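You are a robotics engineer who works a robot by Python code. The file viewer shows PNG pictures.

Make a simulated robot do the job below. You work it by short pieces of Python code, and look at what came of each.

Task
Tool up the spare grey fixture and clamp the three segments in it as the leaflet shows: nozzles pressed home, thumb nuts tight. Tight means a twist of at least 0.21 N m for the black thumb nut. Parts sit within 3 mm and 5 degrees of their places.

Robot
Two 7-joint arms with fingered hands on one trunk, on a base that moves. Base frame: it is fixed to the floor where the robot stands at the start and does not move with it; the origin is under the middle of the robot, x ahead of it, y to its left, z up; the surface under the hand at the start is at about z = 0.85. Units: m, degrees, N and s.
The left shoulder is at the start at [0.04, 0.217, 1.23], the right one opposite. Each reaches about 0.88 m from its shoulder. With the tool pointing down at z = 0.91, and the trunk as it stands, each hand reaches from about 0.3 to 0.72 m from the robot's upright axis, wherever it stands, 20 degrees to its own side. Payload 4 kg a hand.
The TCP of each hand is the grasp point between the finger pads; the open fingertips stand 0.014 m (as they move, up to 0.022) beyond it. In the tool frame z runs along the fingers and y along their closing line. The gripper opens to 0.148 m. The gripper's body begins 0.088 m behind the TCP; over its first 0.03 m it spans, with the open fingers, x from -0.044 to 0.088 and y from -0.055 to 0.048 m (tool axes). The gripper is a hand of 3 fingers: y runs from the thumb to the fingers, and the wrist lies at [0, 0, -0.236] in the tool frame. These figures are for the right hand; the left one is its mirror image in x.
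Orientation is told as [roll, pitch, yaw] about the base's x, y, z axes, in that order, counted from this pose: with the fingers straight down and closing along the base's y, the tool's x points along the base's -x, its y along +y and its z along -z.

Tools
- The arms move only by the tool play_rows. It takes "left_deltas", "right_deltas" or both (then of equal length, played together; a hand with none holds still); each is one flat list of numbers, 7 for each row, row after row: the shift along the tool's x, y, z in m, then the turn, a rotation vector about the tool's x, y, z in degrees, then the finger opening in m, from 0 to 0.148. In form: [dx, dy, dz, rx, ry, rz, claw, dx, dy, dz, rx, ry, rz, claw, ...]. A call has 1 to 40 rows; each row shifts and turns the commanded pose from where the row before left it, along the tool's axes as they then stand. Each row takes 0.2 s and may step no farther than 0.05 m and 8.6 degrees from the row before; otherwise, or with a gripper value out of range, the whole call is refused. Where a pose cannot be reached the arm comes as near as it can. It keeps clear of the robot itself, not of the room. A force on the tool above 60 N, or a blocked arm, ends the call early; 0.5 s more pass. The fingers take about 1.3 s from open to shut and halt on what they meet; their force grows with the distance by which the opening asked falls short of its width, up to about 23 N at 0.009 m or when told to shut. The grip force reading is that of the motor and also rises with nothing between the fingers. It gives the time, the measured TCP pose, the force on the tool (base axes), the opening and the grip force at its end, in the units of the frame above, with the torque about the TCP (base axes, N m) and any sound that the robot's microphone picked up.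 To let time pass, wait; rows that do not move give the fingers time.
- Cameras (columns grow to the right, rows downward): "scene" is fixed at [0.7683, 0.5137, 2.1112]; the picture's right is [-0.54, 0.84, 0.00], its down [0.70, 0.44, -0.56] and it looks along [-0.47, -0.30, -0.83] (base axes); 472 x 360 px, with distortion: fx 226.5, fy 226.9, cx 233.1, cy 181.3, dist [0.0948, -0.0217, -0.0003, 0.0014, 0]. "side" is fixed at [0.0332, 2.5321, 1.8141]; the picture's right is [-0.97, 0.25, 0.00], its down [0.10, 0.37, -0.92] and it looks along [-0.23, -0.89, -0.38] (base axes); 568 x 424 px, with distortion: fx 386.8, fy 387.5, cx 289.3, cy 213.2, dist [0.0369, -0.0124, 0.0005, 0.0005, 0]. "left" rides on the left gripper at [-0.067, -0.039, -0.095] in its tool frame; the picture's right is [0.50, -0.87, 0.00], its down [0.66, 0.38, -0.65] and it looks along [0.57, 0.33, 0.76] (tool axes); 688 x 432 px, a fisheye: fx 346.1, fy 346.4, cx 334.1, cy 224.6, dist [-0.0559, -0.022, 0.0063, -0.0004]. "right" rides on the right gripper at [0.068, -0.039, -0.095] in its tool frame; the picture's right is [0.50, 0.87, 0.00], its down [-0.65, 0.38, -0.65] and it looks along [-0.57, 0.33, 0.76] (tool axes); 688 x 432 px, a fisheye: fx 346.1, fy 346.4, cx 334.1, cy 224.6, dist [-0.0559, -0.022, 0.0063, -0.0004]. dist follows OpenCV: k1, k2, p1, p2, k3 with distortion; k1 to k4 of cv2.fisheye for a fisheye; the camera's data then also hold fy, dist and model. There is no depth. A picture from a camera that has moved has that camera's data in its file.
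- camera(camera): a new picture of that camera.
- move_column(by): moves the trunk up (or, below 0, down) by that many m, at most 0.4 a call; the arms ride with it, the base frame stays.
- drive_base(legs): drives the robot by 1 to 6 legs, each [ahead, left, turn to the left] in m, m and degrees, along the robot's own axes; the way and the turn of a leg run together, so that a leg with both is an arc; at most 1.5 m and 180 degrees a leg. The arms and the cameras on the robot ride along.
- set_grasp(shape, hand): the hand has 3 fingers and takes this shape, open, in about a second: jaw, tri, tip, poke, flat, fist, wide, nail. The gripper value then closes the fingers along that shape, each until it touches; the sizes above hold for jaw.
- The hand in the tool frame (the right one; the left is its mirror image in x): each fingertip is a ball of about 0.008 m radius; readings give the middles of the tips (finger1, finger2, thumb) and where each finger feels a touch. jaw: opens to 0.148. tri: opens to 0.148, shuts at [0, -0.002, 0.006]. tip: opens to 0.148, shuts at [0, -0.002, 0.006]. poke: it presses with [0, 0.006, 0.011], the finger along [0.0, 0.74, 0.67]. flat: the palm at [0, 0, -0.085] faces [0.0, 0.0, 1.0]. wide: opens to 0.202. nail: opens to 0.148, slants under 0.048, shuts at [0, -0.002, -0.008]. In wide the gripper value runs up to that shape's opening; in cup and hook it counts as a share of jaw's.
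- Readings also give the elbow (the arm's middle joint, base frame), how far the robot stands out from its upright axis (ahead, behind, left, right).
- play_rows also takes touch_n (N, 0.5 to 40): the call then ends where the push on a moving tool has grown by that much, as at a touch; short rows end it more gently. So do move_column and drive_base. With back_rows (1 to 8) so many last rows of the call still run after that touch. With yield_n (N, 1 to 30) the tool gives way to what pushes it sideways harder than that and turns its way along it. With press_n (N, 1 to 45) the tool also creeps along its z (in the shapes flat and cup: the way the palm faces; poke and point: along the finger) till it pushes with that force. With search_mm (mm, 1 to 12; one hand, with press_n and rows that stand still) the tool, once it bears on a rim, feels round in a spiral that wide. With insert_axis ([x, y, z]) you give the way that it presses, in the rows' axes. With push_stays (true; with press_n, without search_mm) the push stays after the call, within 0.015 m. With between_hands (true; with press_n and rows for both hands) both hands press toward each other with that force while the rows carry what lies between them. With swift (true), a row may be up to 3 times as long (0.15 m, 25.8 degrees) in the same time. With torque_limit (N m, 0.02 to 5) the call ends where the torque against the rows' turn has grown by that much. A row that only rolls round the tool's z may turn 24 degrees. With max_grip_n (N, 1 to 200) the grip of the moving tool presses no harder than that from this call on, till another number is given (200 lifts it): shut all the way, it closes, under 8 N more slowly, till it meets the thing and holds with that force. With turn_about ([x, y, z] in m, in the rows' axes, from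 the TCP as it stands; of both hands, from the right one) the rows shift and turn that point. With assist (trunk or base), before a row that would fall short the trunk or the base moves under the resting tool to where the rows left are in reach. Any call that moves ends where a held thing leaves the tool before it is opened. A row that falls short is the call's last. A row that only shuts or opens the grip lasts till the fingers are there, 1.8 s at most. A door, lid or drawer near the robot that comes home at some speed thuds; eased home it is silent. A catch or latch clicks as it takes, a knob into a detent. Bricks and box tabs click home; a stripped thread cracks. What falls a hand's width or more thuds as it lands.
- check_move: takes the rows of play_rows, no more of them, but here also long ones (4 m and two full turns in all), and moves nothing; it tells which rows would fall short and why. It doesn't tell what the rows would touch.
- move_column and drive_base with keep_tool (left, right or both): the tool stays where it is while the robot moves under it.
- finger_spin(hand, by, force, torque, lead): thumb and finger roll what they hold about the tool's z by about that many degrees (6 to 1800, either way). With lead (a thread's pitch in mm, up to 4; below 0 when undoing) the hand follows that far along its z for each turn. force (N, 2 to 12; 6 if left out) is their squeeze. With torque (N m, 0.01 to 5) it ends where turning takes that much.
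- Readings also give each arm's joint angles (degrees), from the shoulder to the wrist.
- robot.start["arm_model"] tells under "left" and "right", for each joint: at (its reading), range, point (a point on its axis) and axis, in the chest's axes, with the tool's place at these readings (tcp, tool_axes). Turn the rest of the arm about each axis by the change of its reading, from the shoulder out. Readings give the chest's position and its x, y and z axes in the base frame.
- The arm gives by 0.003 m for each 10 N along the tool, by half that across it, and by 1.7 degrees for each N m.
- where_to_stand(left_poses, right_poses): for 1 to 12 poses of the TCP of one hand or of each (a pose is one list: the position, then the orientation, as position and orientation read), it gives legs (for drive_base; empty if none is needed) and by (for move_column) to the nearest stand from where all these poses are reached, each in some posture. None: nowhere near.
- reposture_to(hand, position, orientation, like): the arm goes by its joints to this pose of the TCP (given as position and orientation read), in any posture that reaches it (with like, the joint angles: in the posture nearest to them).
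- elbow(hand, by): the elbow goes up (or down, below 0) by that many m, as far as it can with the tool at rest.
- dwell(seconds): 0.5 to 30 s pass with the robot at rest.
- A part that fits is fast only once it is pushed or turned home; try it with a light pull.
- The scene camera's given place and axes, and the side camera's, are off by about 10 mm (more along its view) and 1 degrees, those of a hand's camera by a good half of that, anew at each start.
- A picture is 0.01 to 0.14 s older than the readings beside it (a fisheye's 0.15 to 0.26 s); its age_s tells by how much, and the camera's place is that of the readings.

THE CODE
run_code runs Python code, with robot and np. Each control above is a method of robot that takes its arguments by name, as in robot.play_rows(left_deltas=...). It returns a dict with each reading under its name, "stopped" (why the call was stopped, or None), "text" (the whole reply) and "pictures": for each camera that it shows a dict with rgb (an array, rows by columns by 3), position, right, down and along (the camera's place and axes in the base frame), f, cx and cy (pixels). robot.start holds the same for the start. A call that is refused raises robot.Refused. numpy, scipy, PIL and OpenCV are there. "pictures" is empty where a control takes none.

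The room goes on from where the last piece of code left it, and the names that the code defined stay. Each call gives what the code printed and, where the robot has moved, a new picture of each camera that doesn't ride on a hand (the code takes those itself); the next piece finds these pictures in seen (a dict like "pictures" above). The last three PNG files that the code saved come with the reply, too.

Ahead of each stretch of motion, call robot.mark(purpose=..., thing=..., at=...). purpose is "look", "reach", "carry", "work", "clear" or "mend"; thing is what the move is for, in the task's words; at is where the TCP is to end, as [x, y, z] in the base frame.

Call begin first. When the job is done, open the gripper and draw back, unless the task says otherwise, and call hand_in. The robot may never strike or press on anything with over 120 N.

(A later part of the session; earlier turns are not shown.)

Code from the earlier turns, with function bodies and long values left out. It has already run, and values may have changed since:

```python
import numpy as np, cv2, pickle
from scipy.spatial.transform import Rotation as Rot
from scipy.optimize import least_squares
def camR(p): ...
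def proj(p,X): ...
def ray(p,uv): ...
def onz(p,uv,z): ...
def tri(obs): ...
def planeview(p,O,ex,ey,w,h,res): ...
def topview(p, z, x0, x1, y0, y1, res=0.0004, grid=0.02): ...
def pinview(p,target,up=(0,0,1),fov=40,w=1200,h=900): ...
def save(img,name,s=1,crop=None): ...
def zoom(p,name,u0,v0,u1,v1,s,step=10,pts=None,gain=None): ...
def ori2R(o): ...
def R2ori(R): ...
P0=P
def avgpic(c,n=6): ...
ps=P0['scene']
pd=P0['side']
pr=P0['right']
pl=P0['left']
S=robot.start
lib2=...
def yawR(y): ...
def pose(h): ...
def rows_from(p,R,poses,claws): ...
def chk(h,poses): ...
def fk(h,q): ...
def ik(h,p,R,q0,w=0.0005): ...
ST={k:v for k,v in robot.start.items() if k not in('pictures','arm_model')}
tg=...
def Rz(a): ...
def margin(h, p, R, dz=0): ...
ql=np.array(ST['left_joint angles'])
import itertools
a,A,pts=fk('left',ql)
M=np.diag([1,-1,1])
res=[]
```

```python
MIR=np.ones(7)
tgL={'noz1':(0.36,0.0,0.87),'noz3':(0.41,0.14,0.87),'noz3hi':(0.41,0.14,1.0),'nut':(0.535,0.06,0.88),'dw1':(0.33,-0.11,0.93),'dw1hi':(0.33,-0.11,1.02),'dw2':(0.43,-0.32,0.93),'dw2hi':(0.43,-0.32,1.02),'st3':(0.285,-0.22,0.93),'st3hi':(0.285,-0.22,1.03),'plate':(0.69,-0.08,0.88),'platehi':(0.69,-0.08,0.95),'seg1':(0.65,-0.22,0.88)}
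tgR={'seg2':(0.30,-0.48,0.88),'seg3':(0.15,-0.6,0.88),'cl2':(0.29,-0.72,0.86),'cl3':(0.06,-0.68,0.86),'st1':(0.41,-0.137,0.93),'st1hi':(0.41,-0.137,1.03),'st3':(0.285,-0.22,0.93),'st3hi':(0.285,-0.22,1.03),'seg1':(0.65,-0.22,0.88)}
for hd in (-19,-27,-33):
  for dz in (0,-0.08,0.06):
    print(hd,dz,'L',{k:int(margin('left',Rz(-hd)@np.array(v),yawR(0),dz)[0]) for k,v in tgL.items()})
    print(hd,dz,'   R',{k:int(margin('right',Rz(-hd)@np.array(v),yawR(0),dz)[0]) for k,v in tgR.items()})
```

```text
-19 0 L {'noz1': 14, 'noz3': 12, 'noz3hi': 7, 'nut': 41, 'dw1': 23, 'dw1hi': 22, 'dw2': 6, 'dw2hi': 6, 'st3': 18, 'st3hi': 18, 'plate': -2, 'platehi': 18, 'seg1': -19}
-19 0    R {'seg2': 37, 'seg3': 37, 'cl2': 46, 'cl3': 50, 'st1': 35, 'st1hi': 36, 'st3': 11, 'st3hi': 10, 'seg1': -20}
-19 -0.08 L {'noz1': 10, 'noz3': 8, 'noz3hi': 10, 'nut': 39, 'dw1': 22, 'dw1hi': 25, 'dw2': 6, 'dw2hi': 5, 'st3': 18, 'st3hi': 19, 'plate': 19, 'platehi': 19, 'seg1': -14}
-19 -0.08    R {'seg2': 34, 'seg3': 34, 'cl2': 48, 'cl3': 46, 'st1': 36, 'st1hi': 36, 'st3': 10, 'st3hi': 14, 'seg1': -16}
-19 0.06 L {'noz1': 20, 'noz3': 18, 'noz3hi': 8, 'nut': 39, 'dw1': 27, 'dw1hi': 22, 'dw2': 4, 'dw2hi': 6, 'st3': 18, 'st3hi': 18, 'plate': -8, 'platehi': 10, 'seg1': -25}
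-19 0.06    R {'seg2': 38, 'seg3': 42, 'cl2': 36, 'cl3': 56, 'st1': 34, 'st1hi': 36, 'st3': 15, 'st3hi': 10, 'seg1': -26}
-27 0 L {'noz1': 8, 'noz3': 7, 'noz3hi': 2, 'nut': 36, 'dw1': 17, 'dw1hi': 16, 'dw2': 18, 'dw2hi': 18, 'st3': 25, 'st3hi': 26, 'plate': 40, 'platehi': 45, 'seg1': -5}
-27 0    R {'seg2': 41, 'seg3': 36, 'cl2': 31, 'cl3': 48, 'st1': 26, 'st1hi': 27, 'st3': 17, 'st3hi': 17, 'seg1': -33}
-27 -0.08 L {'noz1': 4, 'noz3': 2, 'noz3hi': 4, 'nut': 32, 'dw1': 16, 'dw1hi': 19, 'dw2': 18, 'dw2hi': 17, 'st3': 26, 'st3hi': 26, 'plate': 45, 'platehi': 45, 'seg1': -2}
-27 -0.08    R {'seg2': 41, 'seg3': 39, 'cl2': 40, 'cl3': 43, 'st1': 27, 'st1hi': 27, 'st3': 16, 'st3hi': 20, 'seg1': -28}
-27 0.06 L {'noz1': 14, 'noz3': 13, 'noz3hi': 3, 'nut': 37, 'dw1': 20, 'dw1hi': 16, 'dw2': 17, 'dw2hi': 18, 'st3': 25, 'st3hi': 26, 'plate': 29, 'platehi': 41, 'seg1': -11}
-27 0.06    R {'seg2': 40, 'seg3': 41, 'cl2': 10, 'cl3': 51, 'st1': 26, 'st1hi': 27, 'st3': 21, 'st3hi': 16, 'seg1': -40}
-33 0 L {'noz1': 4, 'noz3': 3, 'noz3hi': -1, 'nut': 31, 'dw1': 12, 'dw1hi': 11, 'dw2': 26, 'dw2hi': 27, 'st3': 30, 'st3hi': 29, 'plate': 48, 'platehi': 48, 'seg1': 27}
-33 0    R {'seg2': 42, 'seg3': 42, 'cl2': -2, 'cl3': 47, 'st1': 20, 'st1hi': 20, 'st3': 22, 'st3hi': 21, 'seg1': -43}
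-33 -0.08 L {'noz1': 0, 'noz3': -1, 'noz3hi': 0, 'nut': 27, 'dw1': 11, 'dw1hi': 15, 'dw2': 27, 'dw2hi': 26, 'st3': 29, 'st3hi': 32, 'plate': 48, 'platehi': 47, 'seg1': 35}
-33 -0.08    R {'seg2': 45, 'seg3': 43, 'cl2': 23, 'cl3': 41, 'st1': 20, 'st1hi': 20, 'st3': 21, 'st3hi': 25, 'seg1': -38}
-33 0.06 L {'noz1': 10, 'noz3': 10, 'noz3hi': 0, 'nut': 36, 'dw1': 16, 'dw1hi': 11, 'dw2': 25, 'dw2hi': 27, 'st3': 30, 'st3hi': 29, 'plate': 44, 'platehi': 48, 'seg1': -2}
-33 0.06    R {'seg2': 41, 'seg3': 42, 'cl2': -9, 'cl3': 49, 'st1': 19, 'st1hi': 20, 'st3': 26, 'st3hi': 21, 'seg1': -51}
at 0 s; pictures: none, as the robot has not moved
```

```python
def rel(v,st):
    a0,l0,hd=st
    b=Rz(-19)@np.array([a0,l0,0]); return Rz(-hd)@(np.array(v)-b)
for st in [(0,-0.05,-24),(0.0,-0.09,-24),(0.01,-0.09,-27),(0.0,-0.12,-24),(0.015,-0.12,-21)]:
    print(st,'L',{k:int(margin('left',rel(v,st),yawR(0))[0]) for k,v in tgL.items()})
    print(st,'   R',{k:int(margin('right',rel(v,st),yawR(0))[0]) for k,v in tgR.items()})
    out=[]
    for k,v in tgL.items():
        q=rel(v,st); t=chk('left',[(q+[0,0,0.05],yawR(-20-st[2])),(q,yawR(-20-st[2]))])
        if not t.startswith('every'): out.append((k,t[:140]))
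    print('    ',out)
```

```text
(0, -0.05, -24) L {'noz1': 8, 'noz3': 12, 'noz3hi': 6, 'nut': 39, 'dw1': 14, 'dw1hi': 13, 'dw2': 22, 'dw2hi': 23, 'st3': 28, 'st3hi': 27, 'plate': 34, 'platehi': 40, 'seg1': -4}
(0, -0.05, -24)    R {'seg2': 38, 'seg3': 32, 'cl2': 50, 'cl3': 42, 'st1': 22, 'st1hi': 23, 'st3': 19, 'st3hi': 18, 'seg1': -36}
     [('seg1', 'left hand would fall short: row 1, 2 (row 1: the arm is stretched; short by 0.005 m and 0.0 degrees; the last pose is in reach with the trun')]
(0.0, -0.09, -24) L {'noz1': 8, 'noz3': 15, 'noz3hi': 10, 'nut': 41, 'dw1': 10, 'dw1hi': 9, 'dw2': 29, 'dw2hi': 29, 'st3': 22, 'st3hi': 21, 'plate': 33, 'platehi': 40, 'seg1': 10}
(0.0, -0.09, -24)    R {'seg2': 37, 'seg3': 27, 'cl2': 48, 'cl3': 34, 'st1': 16, 'st1hi': 16, 'st3': 23, 'st3hi': 22, 'seg1': -44}
     []
(0.01, -0.09, -27) L {'noz1': 4, 'noz3': 11, 'noz3hi': 6, 'nut': 37, 'dw1': 6, 'dw1hi': 5, 'dw2': 33, 'dw2hi': 34, 'st3': 18, 'st3hi': 17, 'plate': 47, 'platehi': 48, 'seg1': 36}
(0.01, -0.09, -27)    R {'seg2': 37, 'seg3': 27, 'cl2': 48, 'cl3': 18, 'st1': 13, 'st1hi': 13, 'st3': 24, 'st3hi': 23, 'seg1': -44}
     []
(0.0, -0.12, -24) L {'noz1': 8, 'noz3': 18, 'noz3hi': 13, 'nut': 41, 'dw1': 8, 'dw1hi': 7, 'dw2': 33, 'dw2hi': 34, 'st3': 18, 'st3hi': 17, 'plate': 32, 'platehi': 39, 'seg1': 18}
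(0.0, -0.12, -24)    R {'seg2': 36, 'seg3': 23, 'cl2': 47, 'cl3': 22, 'st1': 11, 'st1hi': 11, 'st3': 27, 'st3hi': 26, 'seg1': -50}
     []
(0.015, -0.12, -21) L {'noz1': 7, 'noz3': 17, 'noz3hi': 12, 'nut': 41, 'dw1': 7, 'dw1hi': 6, 'dw2': 30, 'dw2hi': 31, 'st3': 18, 'st3hi': 17, 'plate': 35, 'platehi': 41, 'seg1': 23}
(0.015, -0.12, -21)    R {'seg2': 30, 'seg3': 19, 'cl2': 46, 'cl3': 26, 'st1': 15, 'st1hi': 15, 'st3': 22, 'st3hi': 21, 'seg1': -39}
     []
at 0 s; pictures: scene, side
```

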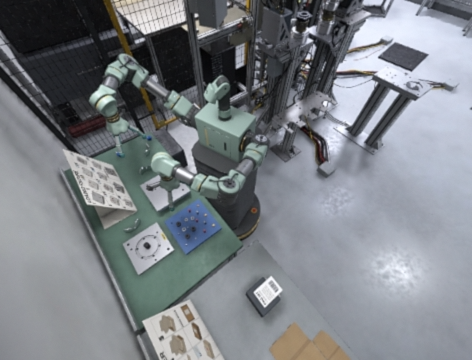

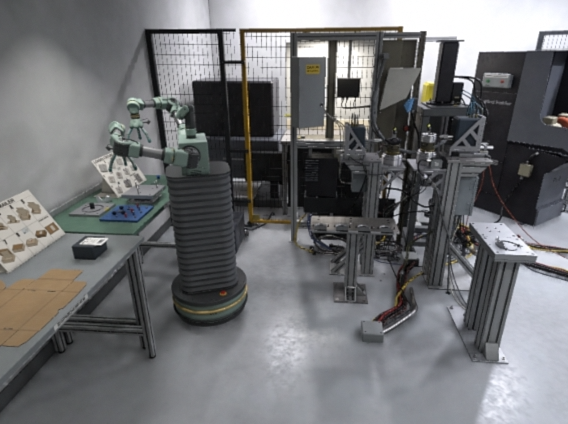

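```python
LOG=[]
def upd(r):
    global ST
    for k,v in r.items():
        if k not in('pictures','text','stopped'): ST[k]=v
    LOG.append({k:v for k,v in r.items() if k!='pictures'})
    return r
PICS={}
def snap(name,c,n=8):
    p=avgpic(c,n); p['cam']=c; p['st']=dict(ST); p['stand']=STAND; PICS[name]=p
    pickle.dump(PICS,open('pics.pkl','wb'))
    return p
STAND=0
for c in P0:
    p=P0[c]; p['cam']=c; p['st']=dict(ST); p['stand']=0; PICS[c[0].upper()+'0' if c in('left','right') else c+'0']=p
robot.mark(purpose='reach',thing='fixture and parts tray',at=[0.38,-0.277,1.145])
r=upd(robot.drive_base(legs=[[-0.018,-0.077,-24]])); print(r['text'])
STAND=1
l1=snap('L1','left'); r1=snap('R1','right'); snap('scene1','scene',4); snap('side1','side',4)
for h,p in (('left',l1),('right',r1)):
    T,R=pose(h); print(R.T@(p['position']-T),(R.T@camR(p).T).T.round(4))
save(l1['rgb'],'a.png',2); save(r1['rgb'],'b.png',2)
```

```text
time_s: 2.5
left_position: [0.3722, -0.2744, 1.1433]
left_orientation: [0.1, 0.2, -24.4]
left_wrist_force: [0.4, 0.4, -0.7]
left_ft_torque: [0.0, -0.02, 0.01]
left_gripper_width: 0.1479
left_gripper_force: 0.1
left_shape: jaw
left_fingertips: [[-0.0701, 0.0409, 0.0054], [0.0713, 0.0415, 0.0058], [-0.0003, -0.082, 0.0061]]
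left_joint angles: [105.1, 10.2, -82.3, 92.2, -117.7, 123.6, -48.8]
left_elbow: [0.4254, -0.004, 1.329]
right_position: [0.1648, -0.5544, 1.2417]
right_orientation: [0.1, 0.0, -24.6]
right_wrist_force: [-0.2, -0.4, 0.8]
right_ft_torque: [-0.02, 0.03, 0.0]
right_gripper_width: 0.148
right_gripper_force: 0.1
right_shape: jaw
right_fingertips: [[0.0715, 0.0411, 0.0057], [-0.0713, 0.0417, 0.0054], [0.0003, -0.0821, 0.0065]]
right_joint angles: [-15.5, 129.2, 33.3, 106.0, -86.1, 110.1, 87.7]
right_elbow: [-0.1203, -0.5683, 1.4583]
trunk travel left (down, up): [-0.4, 0.106]
robot x, y, heading: [-0.038, -0.0723, -24.4]
stands out: [0.547, 0.276, 0.31, 0.572]
chest position: [-0.0281, -0.0735, 1.2283]
chest axes: [[0.9106, -0.4132, -0.0041], [0.4132, 0.9106, 0.0012], [0.0033, -0.0028, 1.0]]
[-0.06742554 -0.0388237  -0.09580385] [[ 0.5    -0.866  -0.0031]
 [ 0.6559  0.381  -0.6517]
 [ 0.5655  0.3238  0.7585]]
[ 0.06575636 -0.03830225 -0.09286699] [[ 5.008e-01  8.655e-01  1.000e-04]
 [-6.547e-01  3.789e-01 -6.540e-01]
 [-5.661e-01  3.275e-01  7.565e-01]]
at 2 s; pictures: scene, side, a.png, b.png
```

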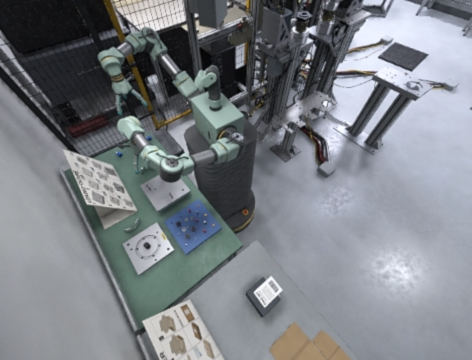

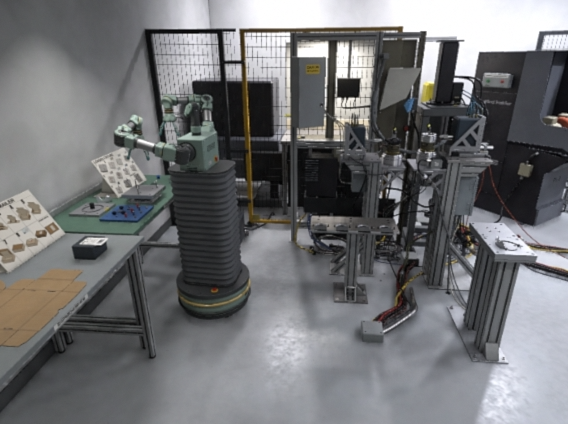

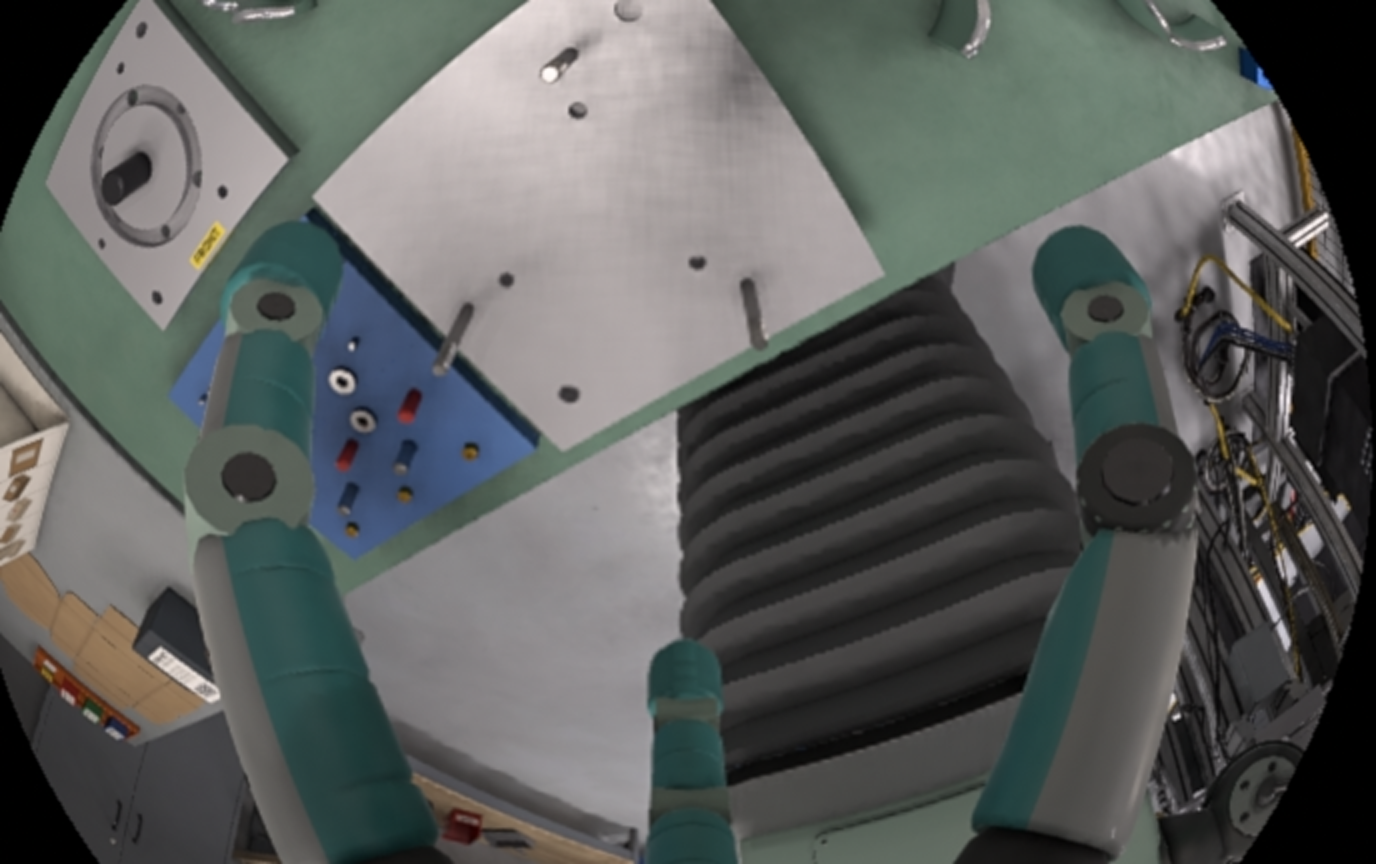

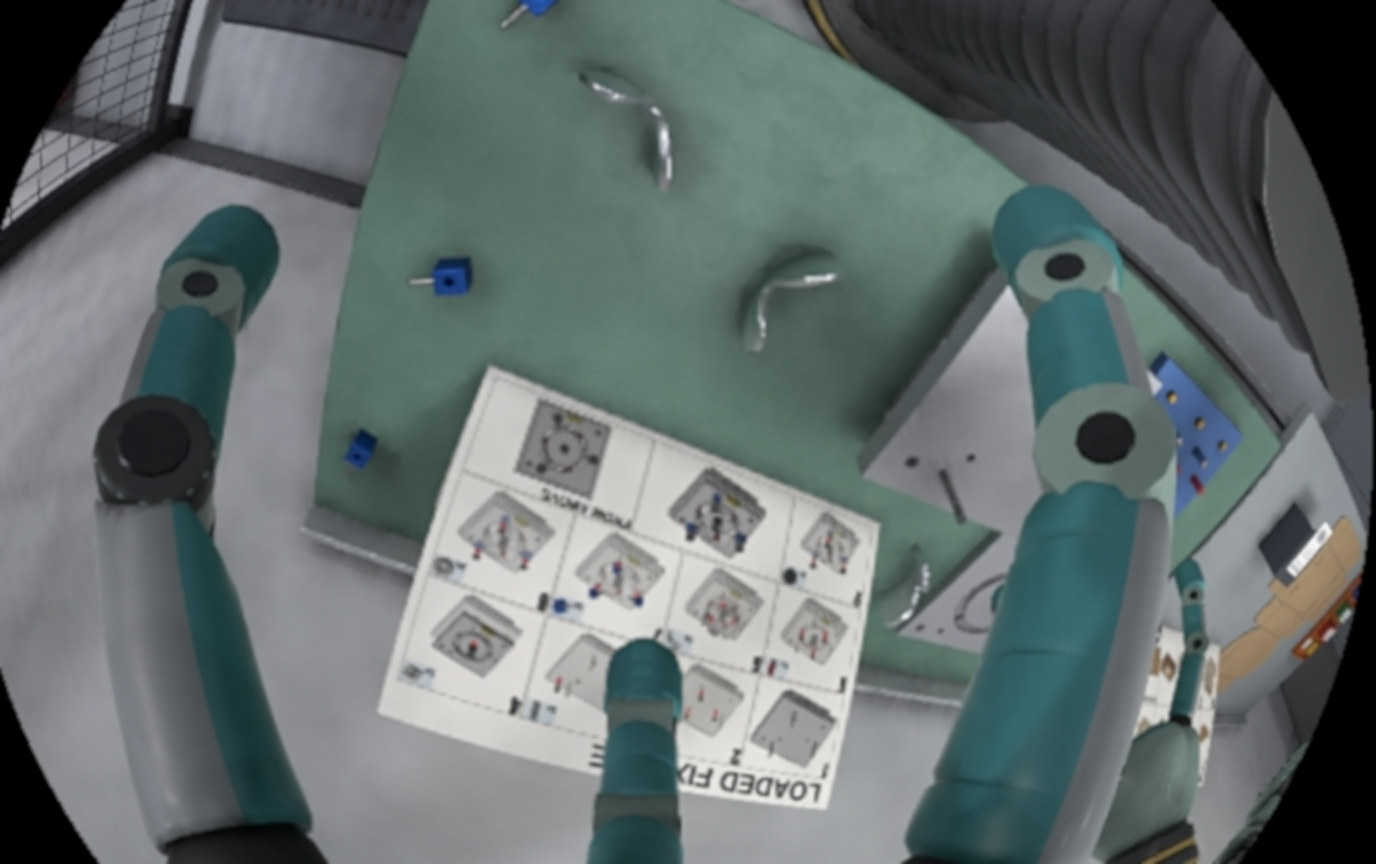

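```python
def camT(p):
    T=np.eye(4); T[:3,:3]=camR(p).T; T[:3,3]=p['position']; return T
for a,b in (('L0','L1'),('R0','R1')):
    D=camT(PICS[b])@np.linalg.inv(camT(PICS[a])); print(D[:3,3].round(5),Rot.from_matrix(D[:3,:3]).as_rotvec(degrees=True).round(3))
zoom(l1,'a.png',150,0,450,290,4)
zoom(l1,'b.png',10,0,170,170,7)
zoom(r1,'c.png',160,0,440,250,5)
```

```text
[-0.03644 -0.0745   0.00022] [ -0.142   0.211 -24.395]
[-0.03224 -0.06964  0.00013] [ 1.3000e-02  3.2000e-02 -2.4484e+01]
at 2 s; pictures: a.png, b.png, c.png
```

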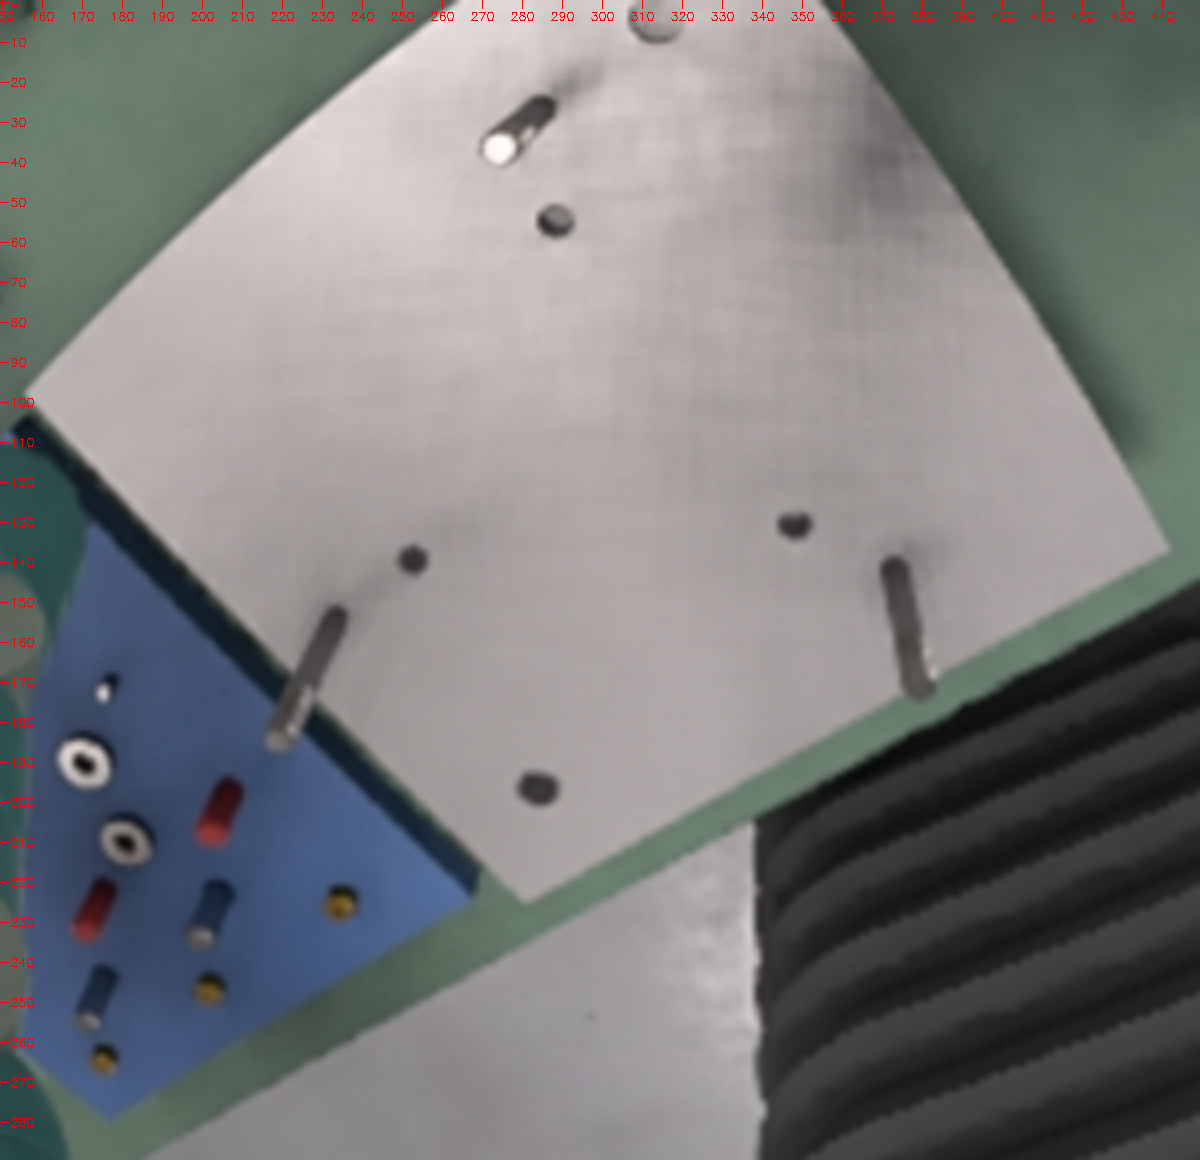

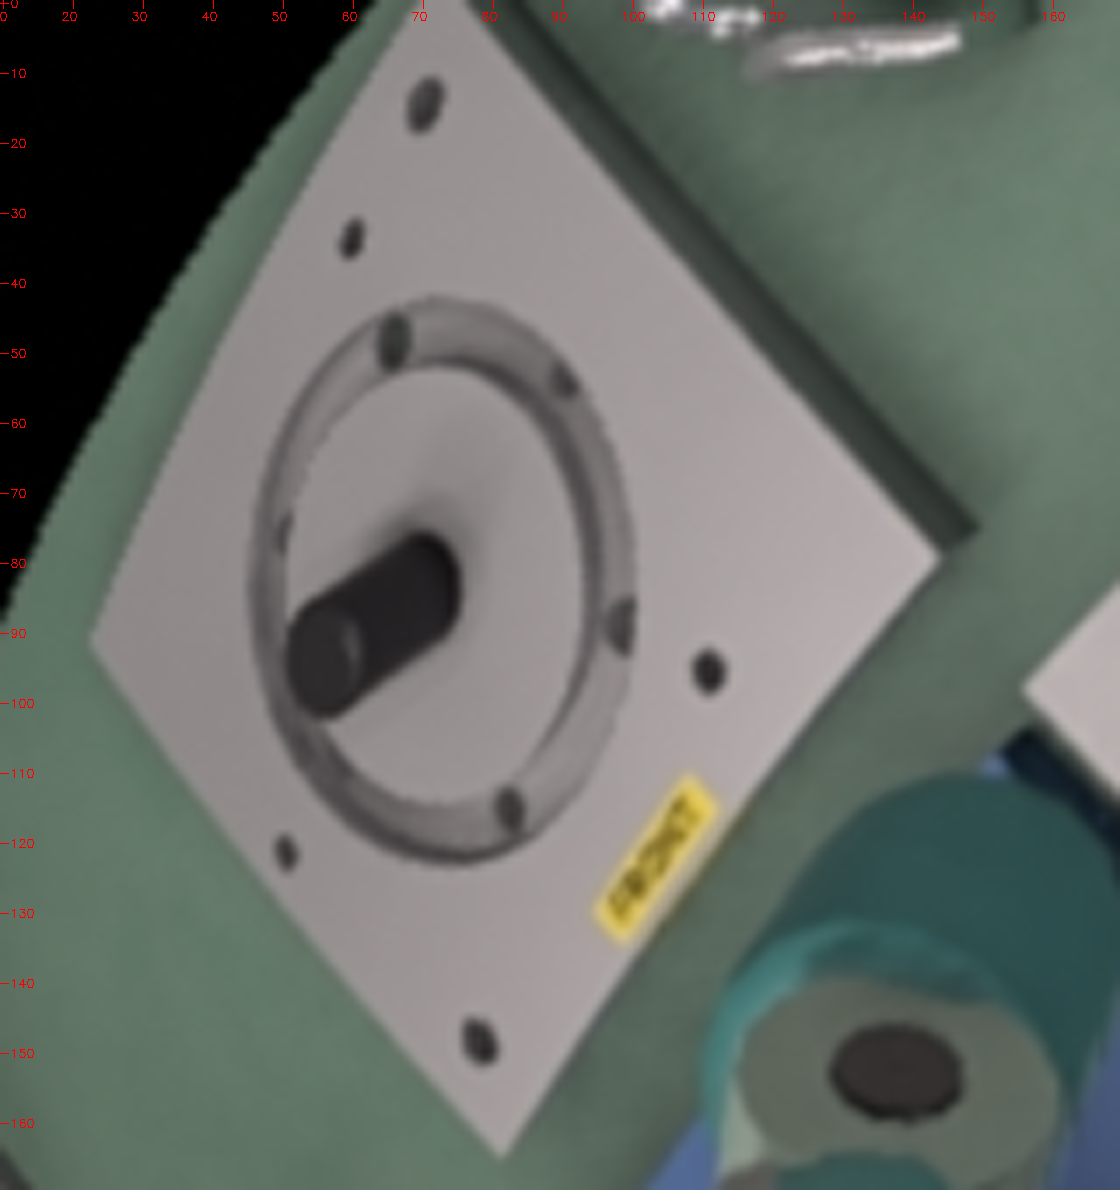

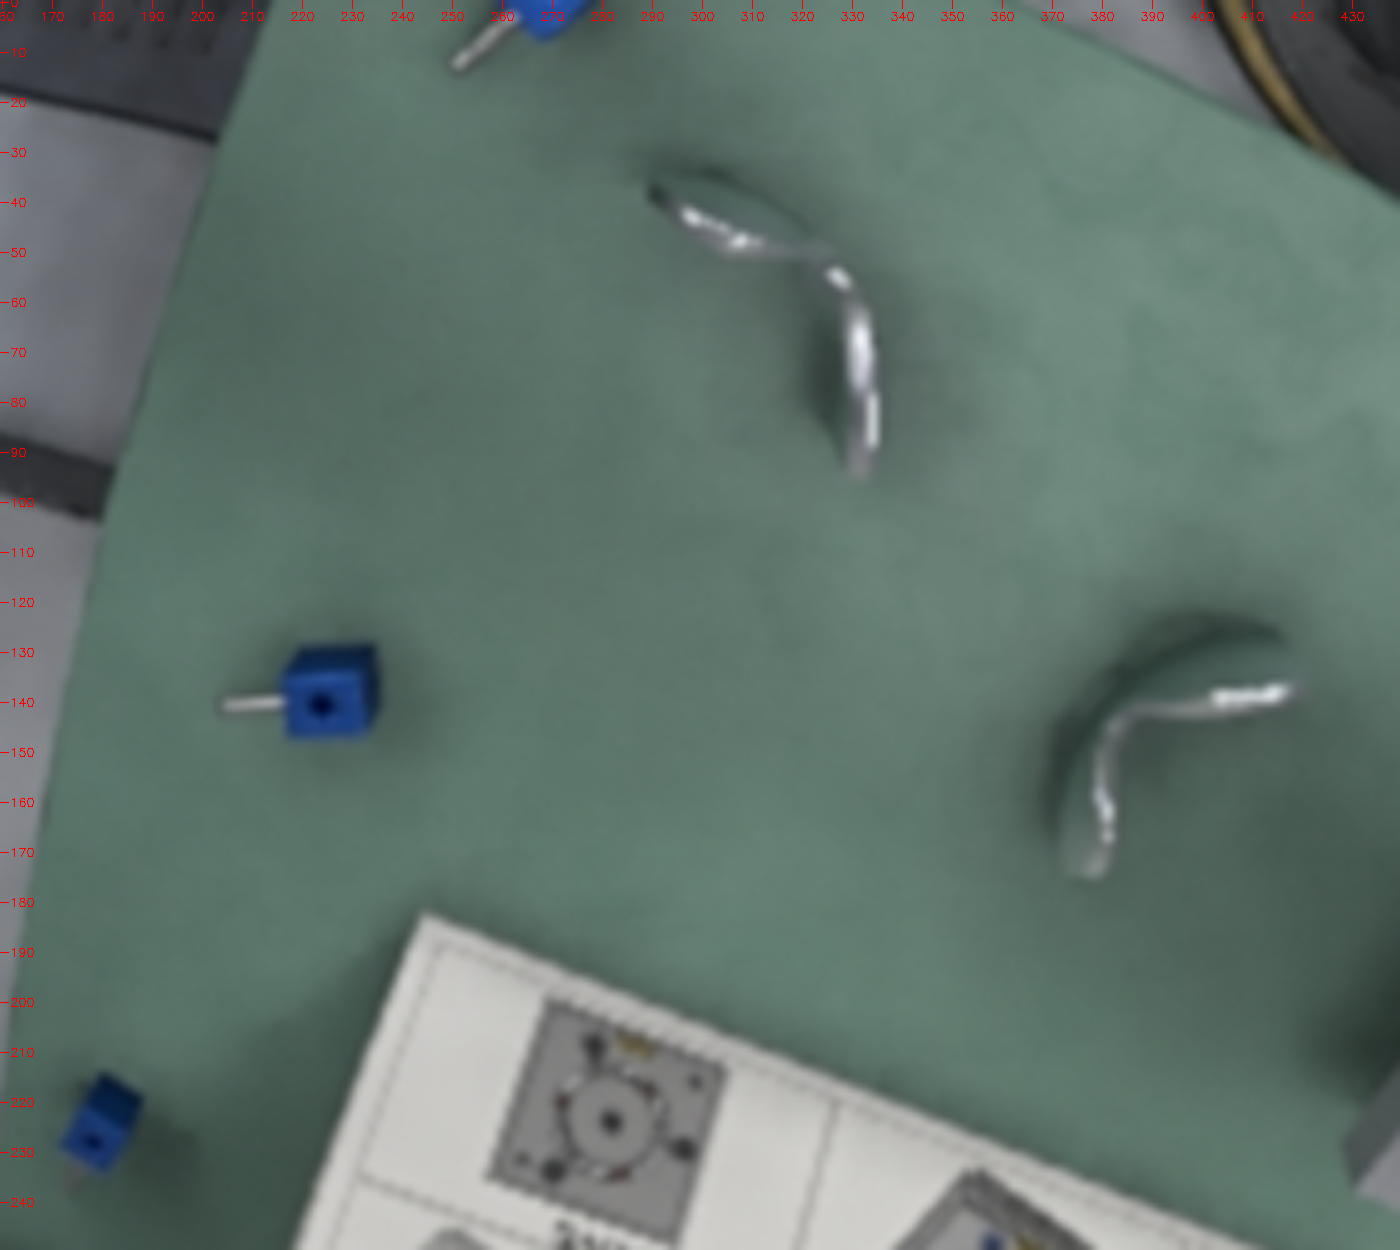

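```python
r1=snap('R1','right',16)
q=pinview(r1,r1['position']+ray(r1,(315,300)),fov=50,w=1400,h=1200); save(q['rgb'],'a.png')
zoom(r1,'b.png',410,130,640,330,6)
```

```text
at 2 s; pictures: a.png, b.png
```

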